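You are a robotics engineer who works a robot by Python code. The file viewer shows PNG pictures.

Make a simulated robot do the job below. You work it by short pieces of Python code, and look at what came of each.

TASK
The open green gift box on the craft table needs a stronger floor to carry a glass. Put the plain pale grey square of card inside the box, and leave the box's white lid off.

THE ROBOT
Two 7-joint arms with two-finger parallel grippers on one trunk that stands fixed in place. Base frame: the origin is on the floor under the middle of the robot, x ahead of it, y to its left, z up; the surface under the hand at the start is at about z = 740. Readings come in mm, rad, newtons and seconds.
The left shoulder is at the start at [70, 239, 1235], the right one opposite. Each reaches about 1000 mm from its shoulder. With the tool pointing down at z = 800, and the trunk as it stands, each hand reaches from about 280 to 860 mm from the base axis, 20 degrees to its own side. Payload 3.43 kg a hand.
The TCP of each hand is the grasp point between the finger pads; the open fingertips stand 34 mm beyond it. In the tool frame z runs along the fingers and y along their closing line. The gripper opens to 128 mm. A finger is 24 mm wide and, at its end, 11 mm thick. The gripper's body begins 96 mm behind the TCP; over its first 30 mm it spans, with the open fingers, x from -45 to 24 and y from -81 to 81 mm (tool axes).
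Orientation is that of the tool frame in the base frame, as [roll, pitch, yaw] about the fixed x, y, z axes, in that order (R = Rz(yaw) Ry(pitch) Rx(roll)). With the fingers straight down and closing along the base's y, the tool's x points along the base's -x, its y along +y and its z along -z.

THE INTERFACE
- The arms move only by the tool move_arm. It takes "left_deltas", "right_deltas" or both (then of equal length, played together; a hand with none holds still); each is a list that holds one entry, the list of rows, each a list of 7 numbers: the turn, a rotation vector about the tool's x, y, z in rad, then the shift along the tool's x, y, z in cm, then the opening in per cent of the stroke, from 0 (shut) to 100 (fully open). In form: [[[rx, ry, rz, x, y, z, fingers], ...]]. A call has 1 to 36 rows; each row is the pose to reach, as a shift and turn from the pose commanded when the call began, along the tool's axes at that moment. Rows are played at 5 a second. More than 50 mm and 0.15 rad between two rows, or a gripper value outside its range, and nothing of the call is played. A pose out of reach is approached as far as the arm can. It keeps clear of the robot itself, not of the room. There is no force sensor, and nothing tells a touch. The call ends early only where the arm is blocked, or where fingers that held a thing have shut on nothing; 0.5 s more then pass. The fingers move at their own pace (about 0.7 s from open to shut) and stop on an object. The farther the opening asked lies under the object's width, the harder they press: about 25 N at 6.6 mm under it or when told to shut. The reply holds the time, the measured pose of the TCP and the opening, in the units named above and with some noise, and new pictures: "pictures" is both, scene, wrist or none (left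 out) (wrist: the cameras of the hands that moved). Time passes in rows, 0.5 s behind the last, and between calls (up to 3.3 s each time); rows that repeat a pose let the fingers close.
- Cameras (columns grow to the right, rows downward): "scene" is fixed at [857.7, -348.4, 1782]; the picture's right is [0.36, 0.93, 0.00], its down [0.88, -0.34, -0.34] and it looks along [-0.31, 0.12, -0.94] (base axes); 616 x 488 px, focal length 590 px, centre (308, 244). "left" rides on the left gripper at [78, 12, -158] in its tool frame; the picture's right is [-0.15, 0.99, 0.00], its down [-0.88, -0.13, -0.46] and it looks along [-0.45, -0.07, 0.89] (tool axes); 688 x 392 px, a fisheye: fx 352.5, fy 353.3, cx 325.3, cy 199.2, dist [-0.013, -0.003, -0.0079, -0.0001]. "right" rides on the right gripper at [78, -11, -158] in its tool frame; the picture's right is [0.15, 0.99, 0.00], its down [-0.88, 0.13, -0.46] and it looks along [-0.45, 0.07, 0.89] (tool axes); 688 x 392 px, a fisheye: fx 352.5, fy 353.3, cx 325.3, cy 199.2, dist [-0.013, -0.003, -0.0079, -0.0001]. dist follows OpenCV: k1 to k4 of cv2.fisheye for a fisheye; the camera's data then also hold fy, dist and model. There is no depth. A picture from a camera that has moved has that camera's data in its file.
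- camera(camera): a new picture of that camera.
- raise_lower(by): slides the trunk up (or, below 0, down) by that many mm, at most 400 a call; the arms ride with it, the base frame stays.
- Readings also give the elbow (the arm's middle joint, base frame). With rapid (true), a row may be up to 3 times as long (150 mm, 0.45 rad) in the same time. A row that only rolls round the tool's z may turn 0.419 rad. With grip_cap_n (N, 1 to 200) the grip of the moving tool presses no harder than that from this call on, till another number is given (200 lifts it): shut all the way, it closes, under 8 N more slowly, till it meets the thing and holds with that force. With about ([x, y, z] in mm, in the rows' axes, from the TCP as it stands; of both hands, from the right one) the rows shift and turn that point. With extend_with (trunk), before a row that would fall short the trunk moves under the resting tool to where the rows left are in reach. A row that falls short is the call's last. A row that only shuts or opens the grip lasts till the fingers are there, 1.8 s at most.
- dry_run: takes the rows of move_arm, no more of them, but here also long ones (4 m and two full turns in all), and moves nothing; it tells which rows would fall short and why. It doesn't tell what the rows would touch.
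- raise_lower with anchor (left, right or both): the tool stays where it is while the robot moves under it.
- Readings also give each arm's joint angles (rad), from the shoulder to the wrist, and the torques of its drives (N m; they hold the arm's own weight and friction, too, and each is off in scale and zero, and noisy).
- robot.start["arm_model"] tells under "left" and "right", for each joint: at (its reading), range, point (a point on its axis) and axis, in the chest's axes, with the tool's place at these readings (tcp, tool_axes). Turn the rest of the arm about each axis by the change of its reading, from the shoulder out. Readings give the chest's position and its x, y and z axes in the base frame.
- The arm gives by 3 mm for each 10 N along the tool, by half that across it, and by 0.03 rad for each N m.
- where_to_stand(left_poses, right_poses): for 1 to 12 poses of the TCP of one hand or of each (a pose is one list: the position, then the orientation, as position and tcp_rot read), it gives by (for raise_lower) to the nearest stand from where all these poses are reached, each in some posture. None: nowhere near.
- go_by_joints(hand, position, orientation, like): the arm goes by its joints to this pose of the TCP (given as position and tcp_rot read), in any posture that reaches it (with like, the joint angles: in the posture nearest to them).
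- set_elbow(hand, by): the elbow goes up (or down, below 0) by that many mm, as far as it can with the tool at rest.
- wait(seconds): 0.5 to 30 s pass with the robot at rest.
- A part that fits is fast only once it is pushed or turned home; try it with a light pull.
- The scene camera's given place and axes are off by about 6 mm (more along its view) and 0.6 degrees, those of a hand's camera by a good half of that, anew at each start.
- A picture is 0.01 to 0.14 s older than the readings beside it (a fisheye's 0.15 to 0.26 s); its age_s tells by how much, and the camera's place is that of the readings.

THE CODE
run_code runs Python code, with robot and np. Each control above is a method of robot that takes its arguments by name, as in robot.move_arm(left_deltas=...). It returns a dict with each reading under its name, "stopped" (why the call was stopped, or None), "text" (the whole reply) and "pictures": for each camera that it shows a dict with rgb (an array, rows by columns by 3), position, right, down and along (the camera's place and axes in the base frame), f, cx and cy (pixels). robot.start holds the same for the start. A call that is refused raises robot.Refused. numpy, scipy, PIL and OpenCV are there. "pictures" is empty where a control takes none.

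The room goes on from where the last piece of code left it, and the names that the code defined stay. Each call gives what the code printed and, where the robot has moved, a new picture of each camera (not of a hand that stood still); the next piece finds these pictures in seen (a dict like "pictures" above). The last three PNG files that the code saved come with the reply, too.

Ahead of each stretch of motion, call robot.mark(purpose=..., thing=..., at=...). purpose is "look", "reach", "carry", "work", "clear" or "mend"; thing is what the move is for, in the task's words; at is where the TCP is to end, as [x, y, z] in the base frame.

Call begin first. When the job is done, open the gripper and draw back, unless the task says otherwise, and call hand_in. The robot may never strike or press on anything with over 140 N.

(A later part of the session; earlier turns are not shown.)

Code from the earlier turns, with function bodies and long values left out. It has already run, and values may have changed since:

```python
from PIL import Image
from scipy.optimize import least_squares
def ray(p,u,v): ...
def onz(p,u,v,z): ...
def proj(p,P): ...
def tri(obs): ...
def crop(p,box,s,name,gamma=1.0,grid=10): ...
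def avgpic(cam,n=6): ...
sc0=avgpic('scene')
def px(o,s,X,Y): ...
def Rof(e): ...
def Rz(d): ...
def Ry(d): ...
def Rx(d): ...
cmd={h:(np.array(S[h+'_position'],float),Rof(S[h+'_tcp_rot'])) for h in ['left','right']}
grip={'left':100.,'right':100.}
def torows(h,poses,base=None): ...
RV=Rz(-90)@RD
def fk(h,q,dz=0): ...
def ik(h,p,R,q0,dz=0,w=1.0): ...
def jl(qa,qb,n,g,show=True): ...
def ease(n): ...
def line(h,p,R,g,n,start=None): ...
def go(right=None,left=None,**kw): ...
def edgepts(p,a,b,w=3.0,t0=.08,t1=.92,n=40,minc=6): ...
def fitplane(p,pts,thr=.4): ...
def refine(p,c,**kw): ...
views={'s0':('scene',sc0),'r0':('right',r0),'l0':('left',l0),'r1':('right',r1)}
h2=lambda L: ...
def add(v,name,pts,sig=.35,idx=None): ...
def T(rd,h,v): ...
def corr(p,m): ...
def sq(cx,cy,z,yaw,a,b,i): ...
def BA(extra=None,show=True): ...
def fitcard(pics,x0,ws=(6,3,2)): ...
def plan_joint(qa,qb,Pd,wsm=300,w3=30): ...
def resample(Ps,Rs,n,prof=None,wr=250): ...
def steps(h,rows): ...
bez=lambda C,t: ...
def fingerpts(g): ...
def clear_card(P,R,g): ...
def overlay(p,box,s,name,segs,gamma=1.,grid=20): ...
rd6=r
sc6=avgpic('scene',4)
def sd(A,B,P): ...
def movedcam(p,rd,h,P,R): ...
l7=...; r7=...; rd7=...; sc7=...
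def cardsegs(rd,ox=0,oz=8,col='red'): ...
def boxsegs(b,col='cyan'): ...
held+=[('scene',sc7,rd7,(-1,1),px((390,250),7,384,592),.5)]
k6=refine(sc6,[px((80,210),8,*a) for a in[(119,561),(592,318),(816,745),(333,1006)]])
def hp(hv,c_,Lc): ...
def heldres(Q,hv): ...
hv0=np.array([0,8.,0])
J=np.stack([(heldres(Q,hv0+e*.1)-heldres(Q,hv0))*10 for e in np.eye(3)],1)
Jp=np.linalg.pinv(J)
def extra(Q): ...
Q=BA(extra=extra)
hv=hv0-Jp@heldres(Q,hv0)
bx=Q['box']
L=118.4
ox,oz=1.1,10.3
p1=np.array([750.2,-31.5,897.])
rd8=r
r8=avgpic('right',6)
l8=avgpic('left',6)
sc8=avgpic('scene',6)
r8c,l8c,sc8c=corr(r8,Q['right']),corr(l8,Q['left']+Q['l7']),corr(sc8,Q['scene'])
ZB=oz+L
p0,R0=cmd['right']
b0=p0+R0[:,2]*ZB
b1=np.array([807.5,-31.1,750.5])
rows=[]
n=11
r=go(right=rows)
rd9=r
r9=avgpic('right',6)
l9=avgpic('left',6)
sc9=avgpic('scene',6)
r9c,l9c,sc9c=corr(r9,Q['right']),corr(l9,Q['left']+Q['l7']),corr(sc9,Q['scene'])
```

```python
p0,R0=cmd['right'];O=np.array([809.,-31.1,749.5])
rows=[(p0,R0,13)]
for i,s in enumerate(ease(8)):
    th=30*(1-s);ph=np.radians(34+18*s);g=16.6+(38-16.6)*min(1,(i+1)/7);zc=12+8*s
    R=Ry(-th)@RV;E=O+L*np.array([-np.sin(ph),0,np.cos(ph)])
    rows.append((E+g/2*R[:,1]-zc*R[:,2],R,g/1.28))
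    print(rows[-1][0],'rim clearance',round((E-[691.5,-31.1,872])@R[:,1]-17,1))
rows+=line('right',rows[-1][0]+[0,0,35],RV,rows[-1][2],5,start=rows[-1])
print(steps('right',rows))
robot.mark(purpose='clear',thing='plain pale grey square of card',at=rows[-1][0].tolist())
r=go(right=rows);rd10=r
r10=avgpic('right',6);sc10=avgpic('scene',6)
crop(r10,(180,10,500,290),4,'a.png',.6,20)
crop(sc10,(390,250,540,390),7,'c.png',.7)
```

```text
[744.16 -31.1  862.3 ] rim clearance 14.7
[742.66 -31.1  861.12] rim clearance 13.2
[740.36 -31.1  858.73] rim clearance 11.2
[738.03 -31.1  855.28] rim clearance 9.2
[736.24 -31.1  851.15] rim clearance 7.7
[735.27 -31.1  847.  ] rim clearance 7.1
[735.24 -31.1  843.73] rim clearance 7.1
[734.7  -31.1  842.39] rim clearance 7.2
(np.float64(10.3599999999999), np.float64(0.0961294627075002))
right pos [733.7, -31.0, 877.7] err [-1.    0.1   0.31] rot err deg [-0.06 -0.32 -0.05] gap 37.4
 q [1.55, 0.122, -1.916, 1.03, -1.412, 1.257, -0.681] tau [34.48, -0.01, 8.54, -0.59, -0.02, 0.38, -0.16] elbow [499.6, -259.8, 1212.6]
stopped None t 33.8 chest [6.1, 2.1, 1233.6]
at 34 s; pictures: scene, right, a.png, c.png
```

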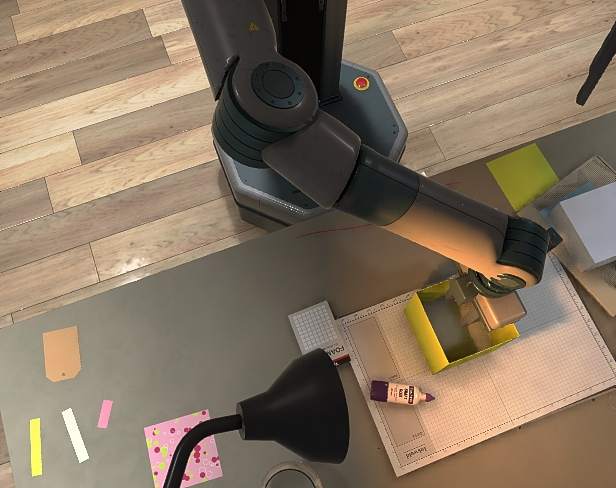

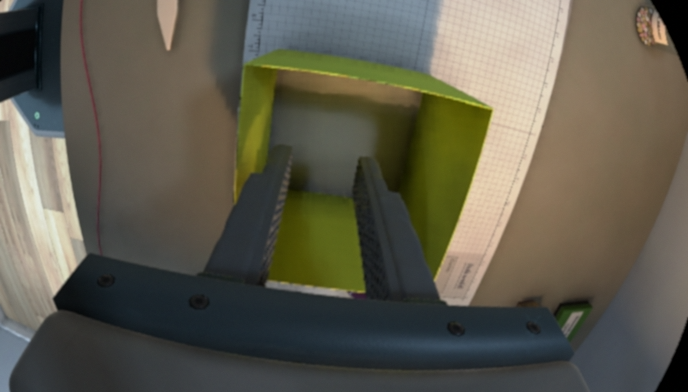

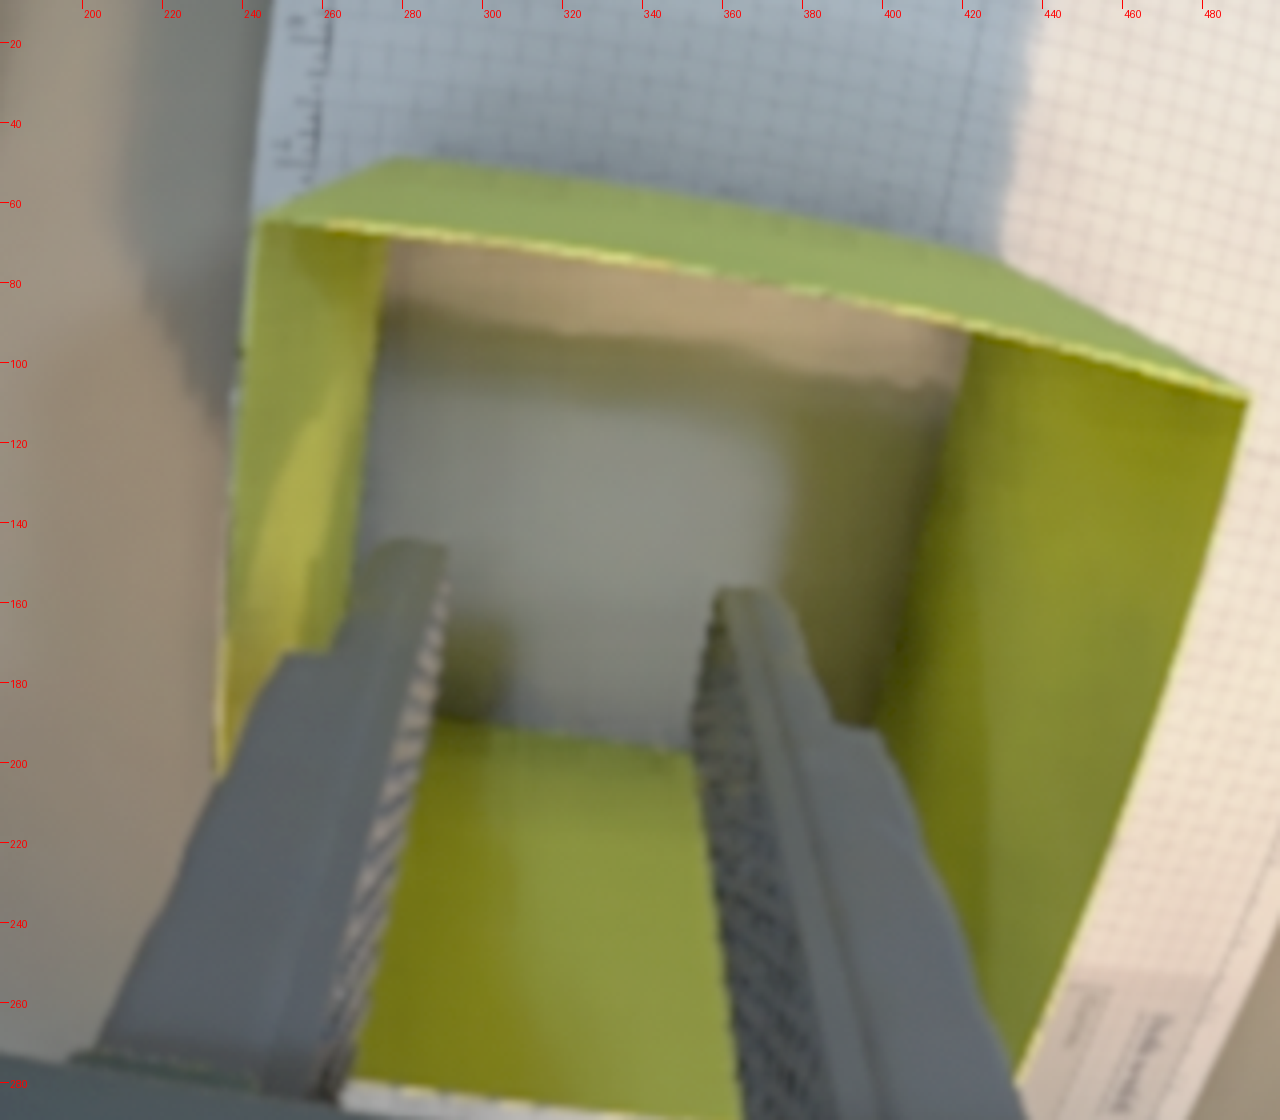

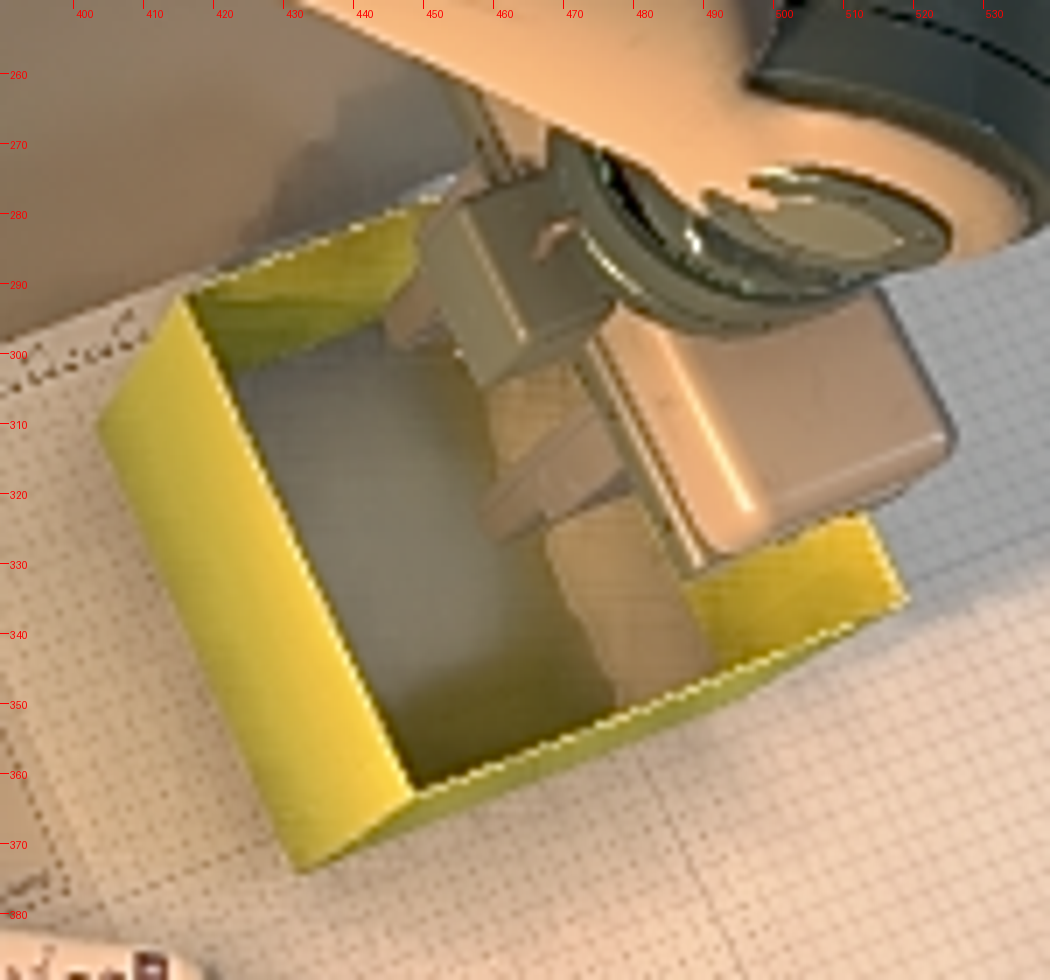

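```python
r10c,sc10c=corr(r10,Q['right']),corr(sc10,Q['scene'])
U=[px((180,10),4,*a) for a in[(256,219),(1252,397),(393,156),(1004,262)]]
def fb(x): return np.concatenate([proj(r10c,sq(x[0],x[1],z,x[2],121.,121.,i))[0]-u for u,(i,z) in zip(U,[(1,x[4]),(2,x[4]),(1,x[3]),(2,x[3])])])
s=least_squares(fb,[750,-31,0,748,872]);b2=s.x;print('box',b2,s.fun)
def onwall(p,u,n,d):
    n=Rz(b2[2])@np.array(n,float);r_=ray(p,*u);t=(d-(p['position']-[b2[0],b2[1],0])@n)/(r_@n);return p['position']+t*r_
for nm,a,b,n in [('near',(276,72),(267,157),(-1,0,0)),('far',(421,95),(399,186),(1,0,0)),('right',(290,189),(351,197),(0,-1,0))]:
    print(nm,np.array([onwall(r10c,u,n,59.6)[2] for u in edgepts(r10c,a,b,w=4,n=8,minc=2)]))
```

```text
box [750.26 -32.51  -0.2  761.03 876.39] [ 0.42 -0.51  0.5  -0.23 -0.71  0.85 -0.72  0.42]
near [753.23 758.93 755.6  760.27 756.82 755.62 755.87 757.23]
far [754.54 753.21 755.   759.84 755.55 759.33 762.01 751.41]
right [755.18 753.84 753.01 753.32 753.31 752.92 752.66 754.26]
at 34 s; pictures: none, as the robot has not moved
```

```python
s=least_squares(lambda x:fb([*x,747.9,872.2]),[750,-31,0]);b2=s.x;print(b2,s.fun)
for nm,a,b,n in [('near',(276,72),(267,157),(-1,0,0)),('far',(421,95),(399,186),(1,0,0)),('right',(290,189),(351,197),(0,-1,0))]:
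    print(nm,np.median([onwall(r10c,u,n,59.6)[2] for u in edgepts(r10c,a,b,w=4,n=12,minc=2)]))
for nm,p in(('before',sc0),('now',sc10)):
    rim=edgepts(p,(422,289),(444,280.5),w=2,n=8);fl=edgepts(p,(432,299.5),(444,295),w=2,n=8,minc=1)
    print(nm,'near rim row',np.polyval(np.polyfit(*rim.T,1),438).round(2),'floor edge row',np.median(fl[:,1]+.375*(fl[:,0]-438)).round(2))
```

```text
[750.81 -33.16  -0.2 ] [ 3.4   0.04 -2.4  -0.75  2.01  0.81 -4.67 -0.83]
near 761.6251653981508
far 752.6808706483101
right 751.9318047116424
before near rim row 282.34 floor edge row 297.11
now near rim row 282.78 floor edge row 297.22
at 34 s; pictures: none, as the robot has not moved
```

```python
p0,R0=cmd['right'];pf=np.array([620,-110,1040.]);Cp=[p0,p0+[0,0,120],p0+[0,0,162],pf];g0=grip['right']
rows=[]
for s in ease(11):
    P=bez(Cp,s);k=np.clip((P[2]-945)/90,0,1);rows.append((P,R0,g0+(100-g0)*k))
print(steps('right',rows))
robot.mark(purpose='clear',thing='green gift box',at=pf.tolist())
r=go(right=rows)
sc11=avgpic('scene',6);r11=avgpic('right',4)
crop(sc11,(390,250,540,390),7,'c.png',.8)
Image.fromarray(np.hstack([sc0['rgb'],sc11['rgb']])).save('a.png')
```

```text
(np.float64(30.06961280806053), np.float64(0.0))
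right pos [619.5, -109.7, 1039.7] err [-0.5  0.3 -0.3] rot err deg [ 0.06  0.02 -0.16] gap 127.9
 q [1.855, 0.464, -1.871, 1.693, -1.339, 1.372, -0.4] tau [28.77, -0.32, 9.75, -1.35, -0.03, 0.45, -0.28] elbow [453.8, -400.5, 1337.7]
stopped None t 36.6 chest [5.2, 1.1, 1234.2]
at 37 s; pictures: scene, right, c.png, a.png
```

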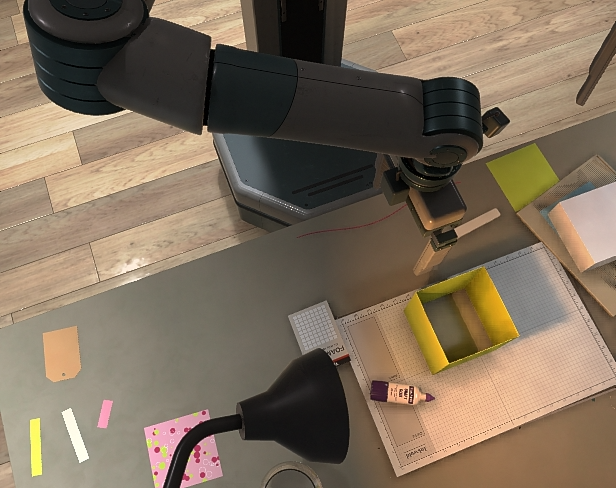

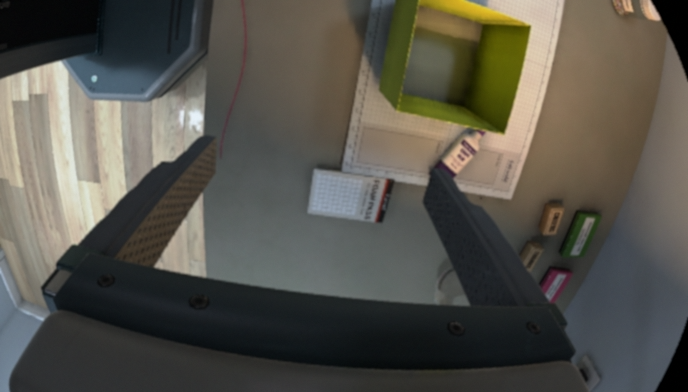

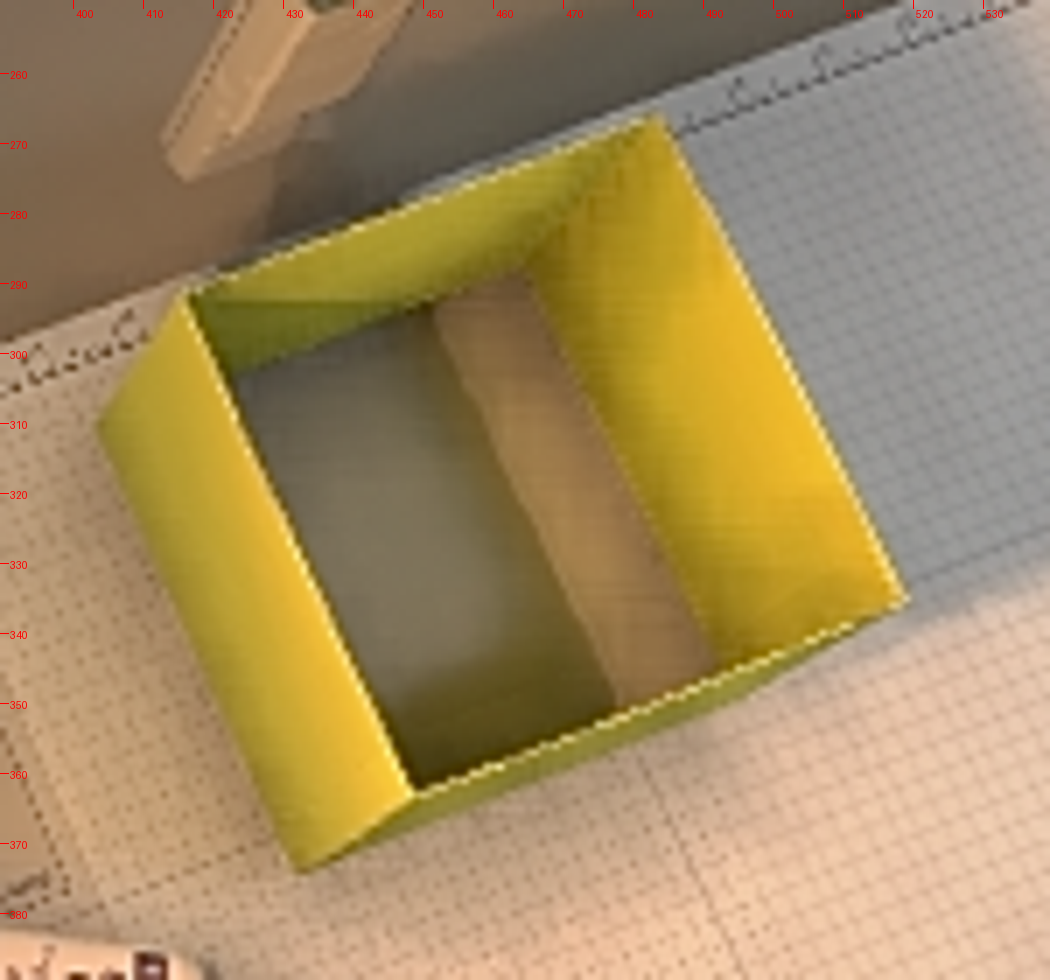

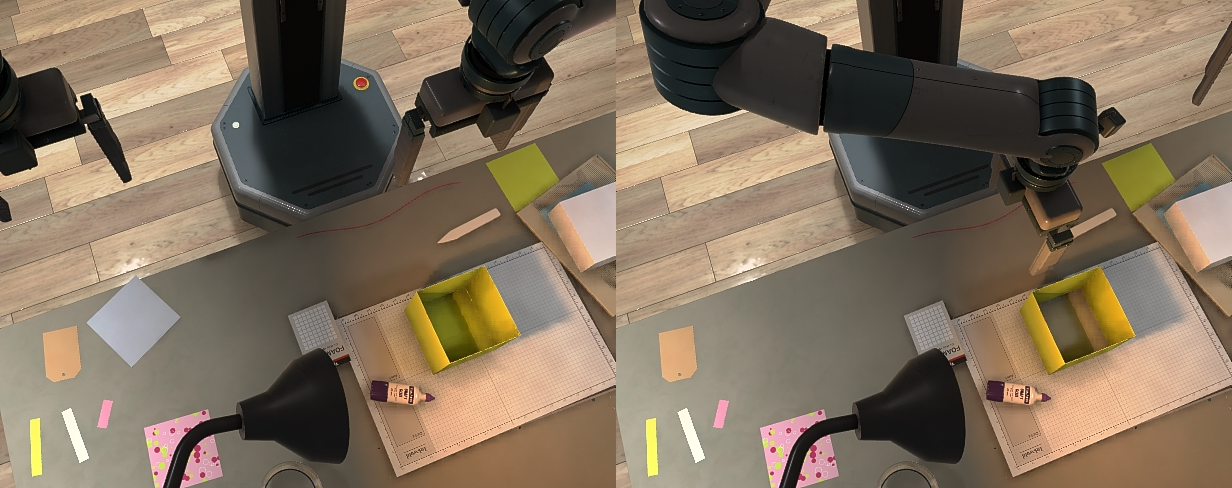

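Request:
hand_in()

```text
Handed in.
```

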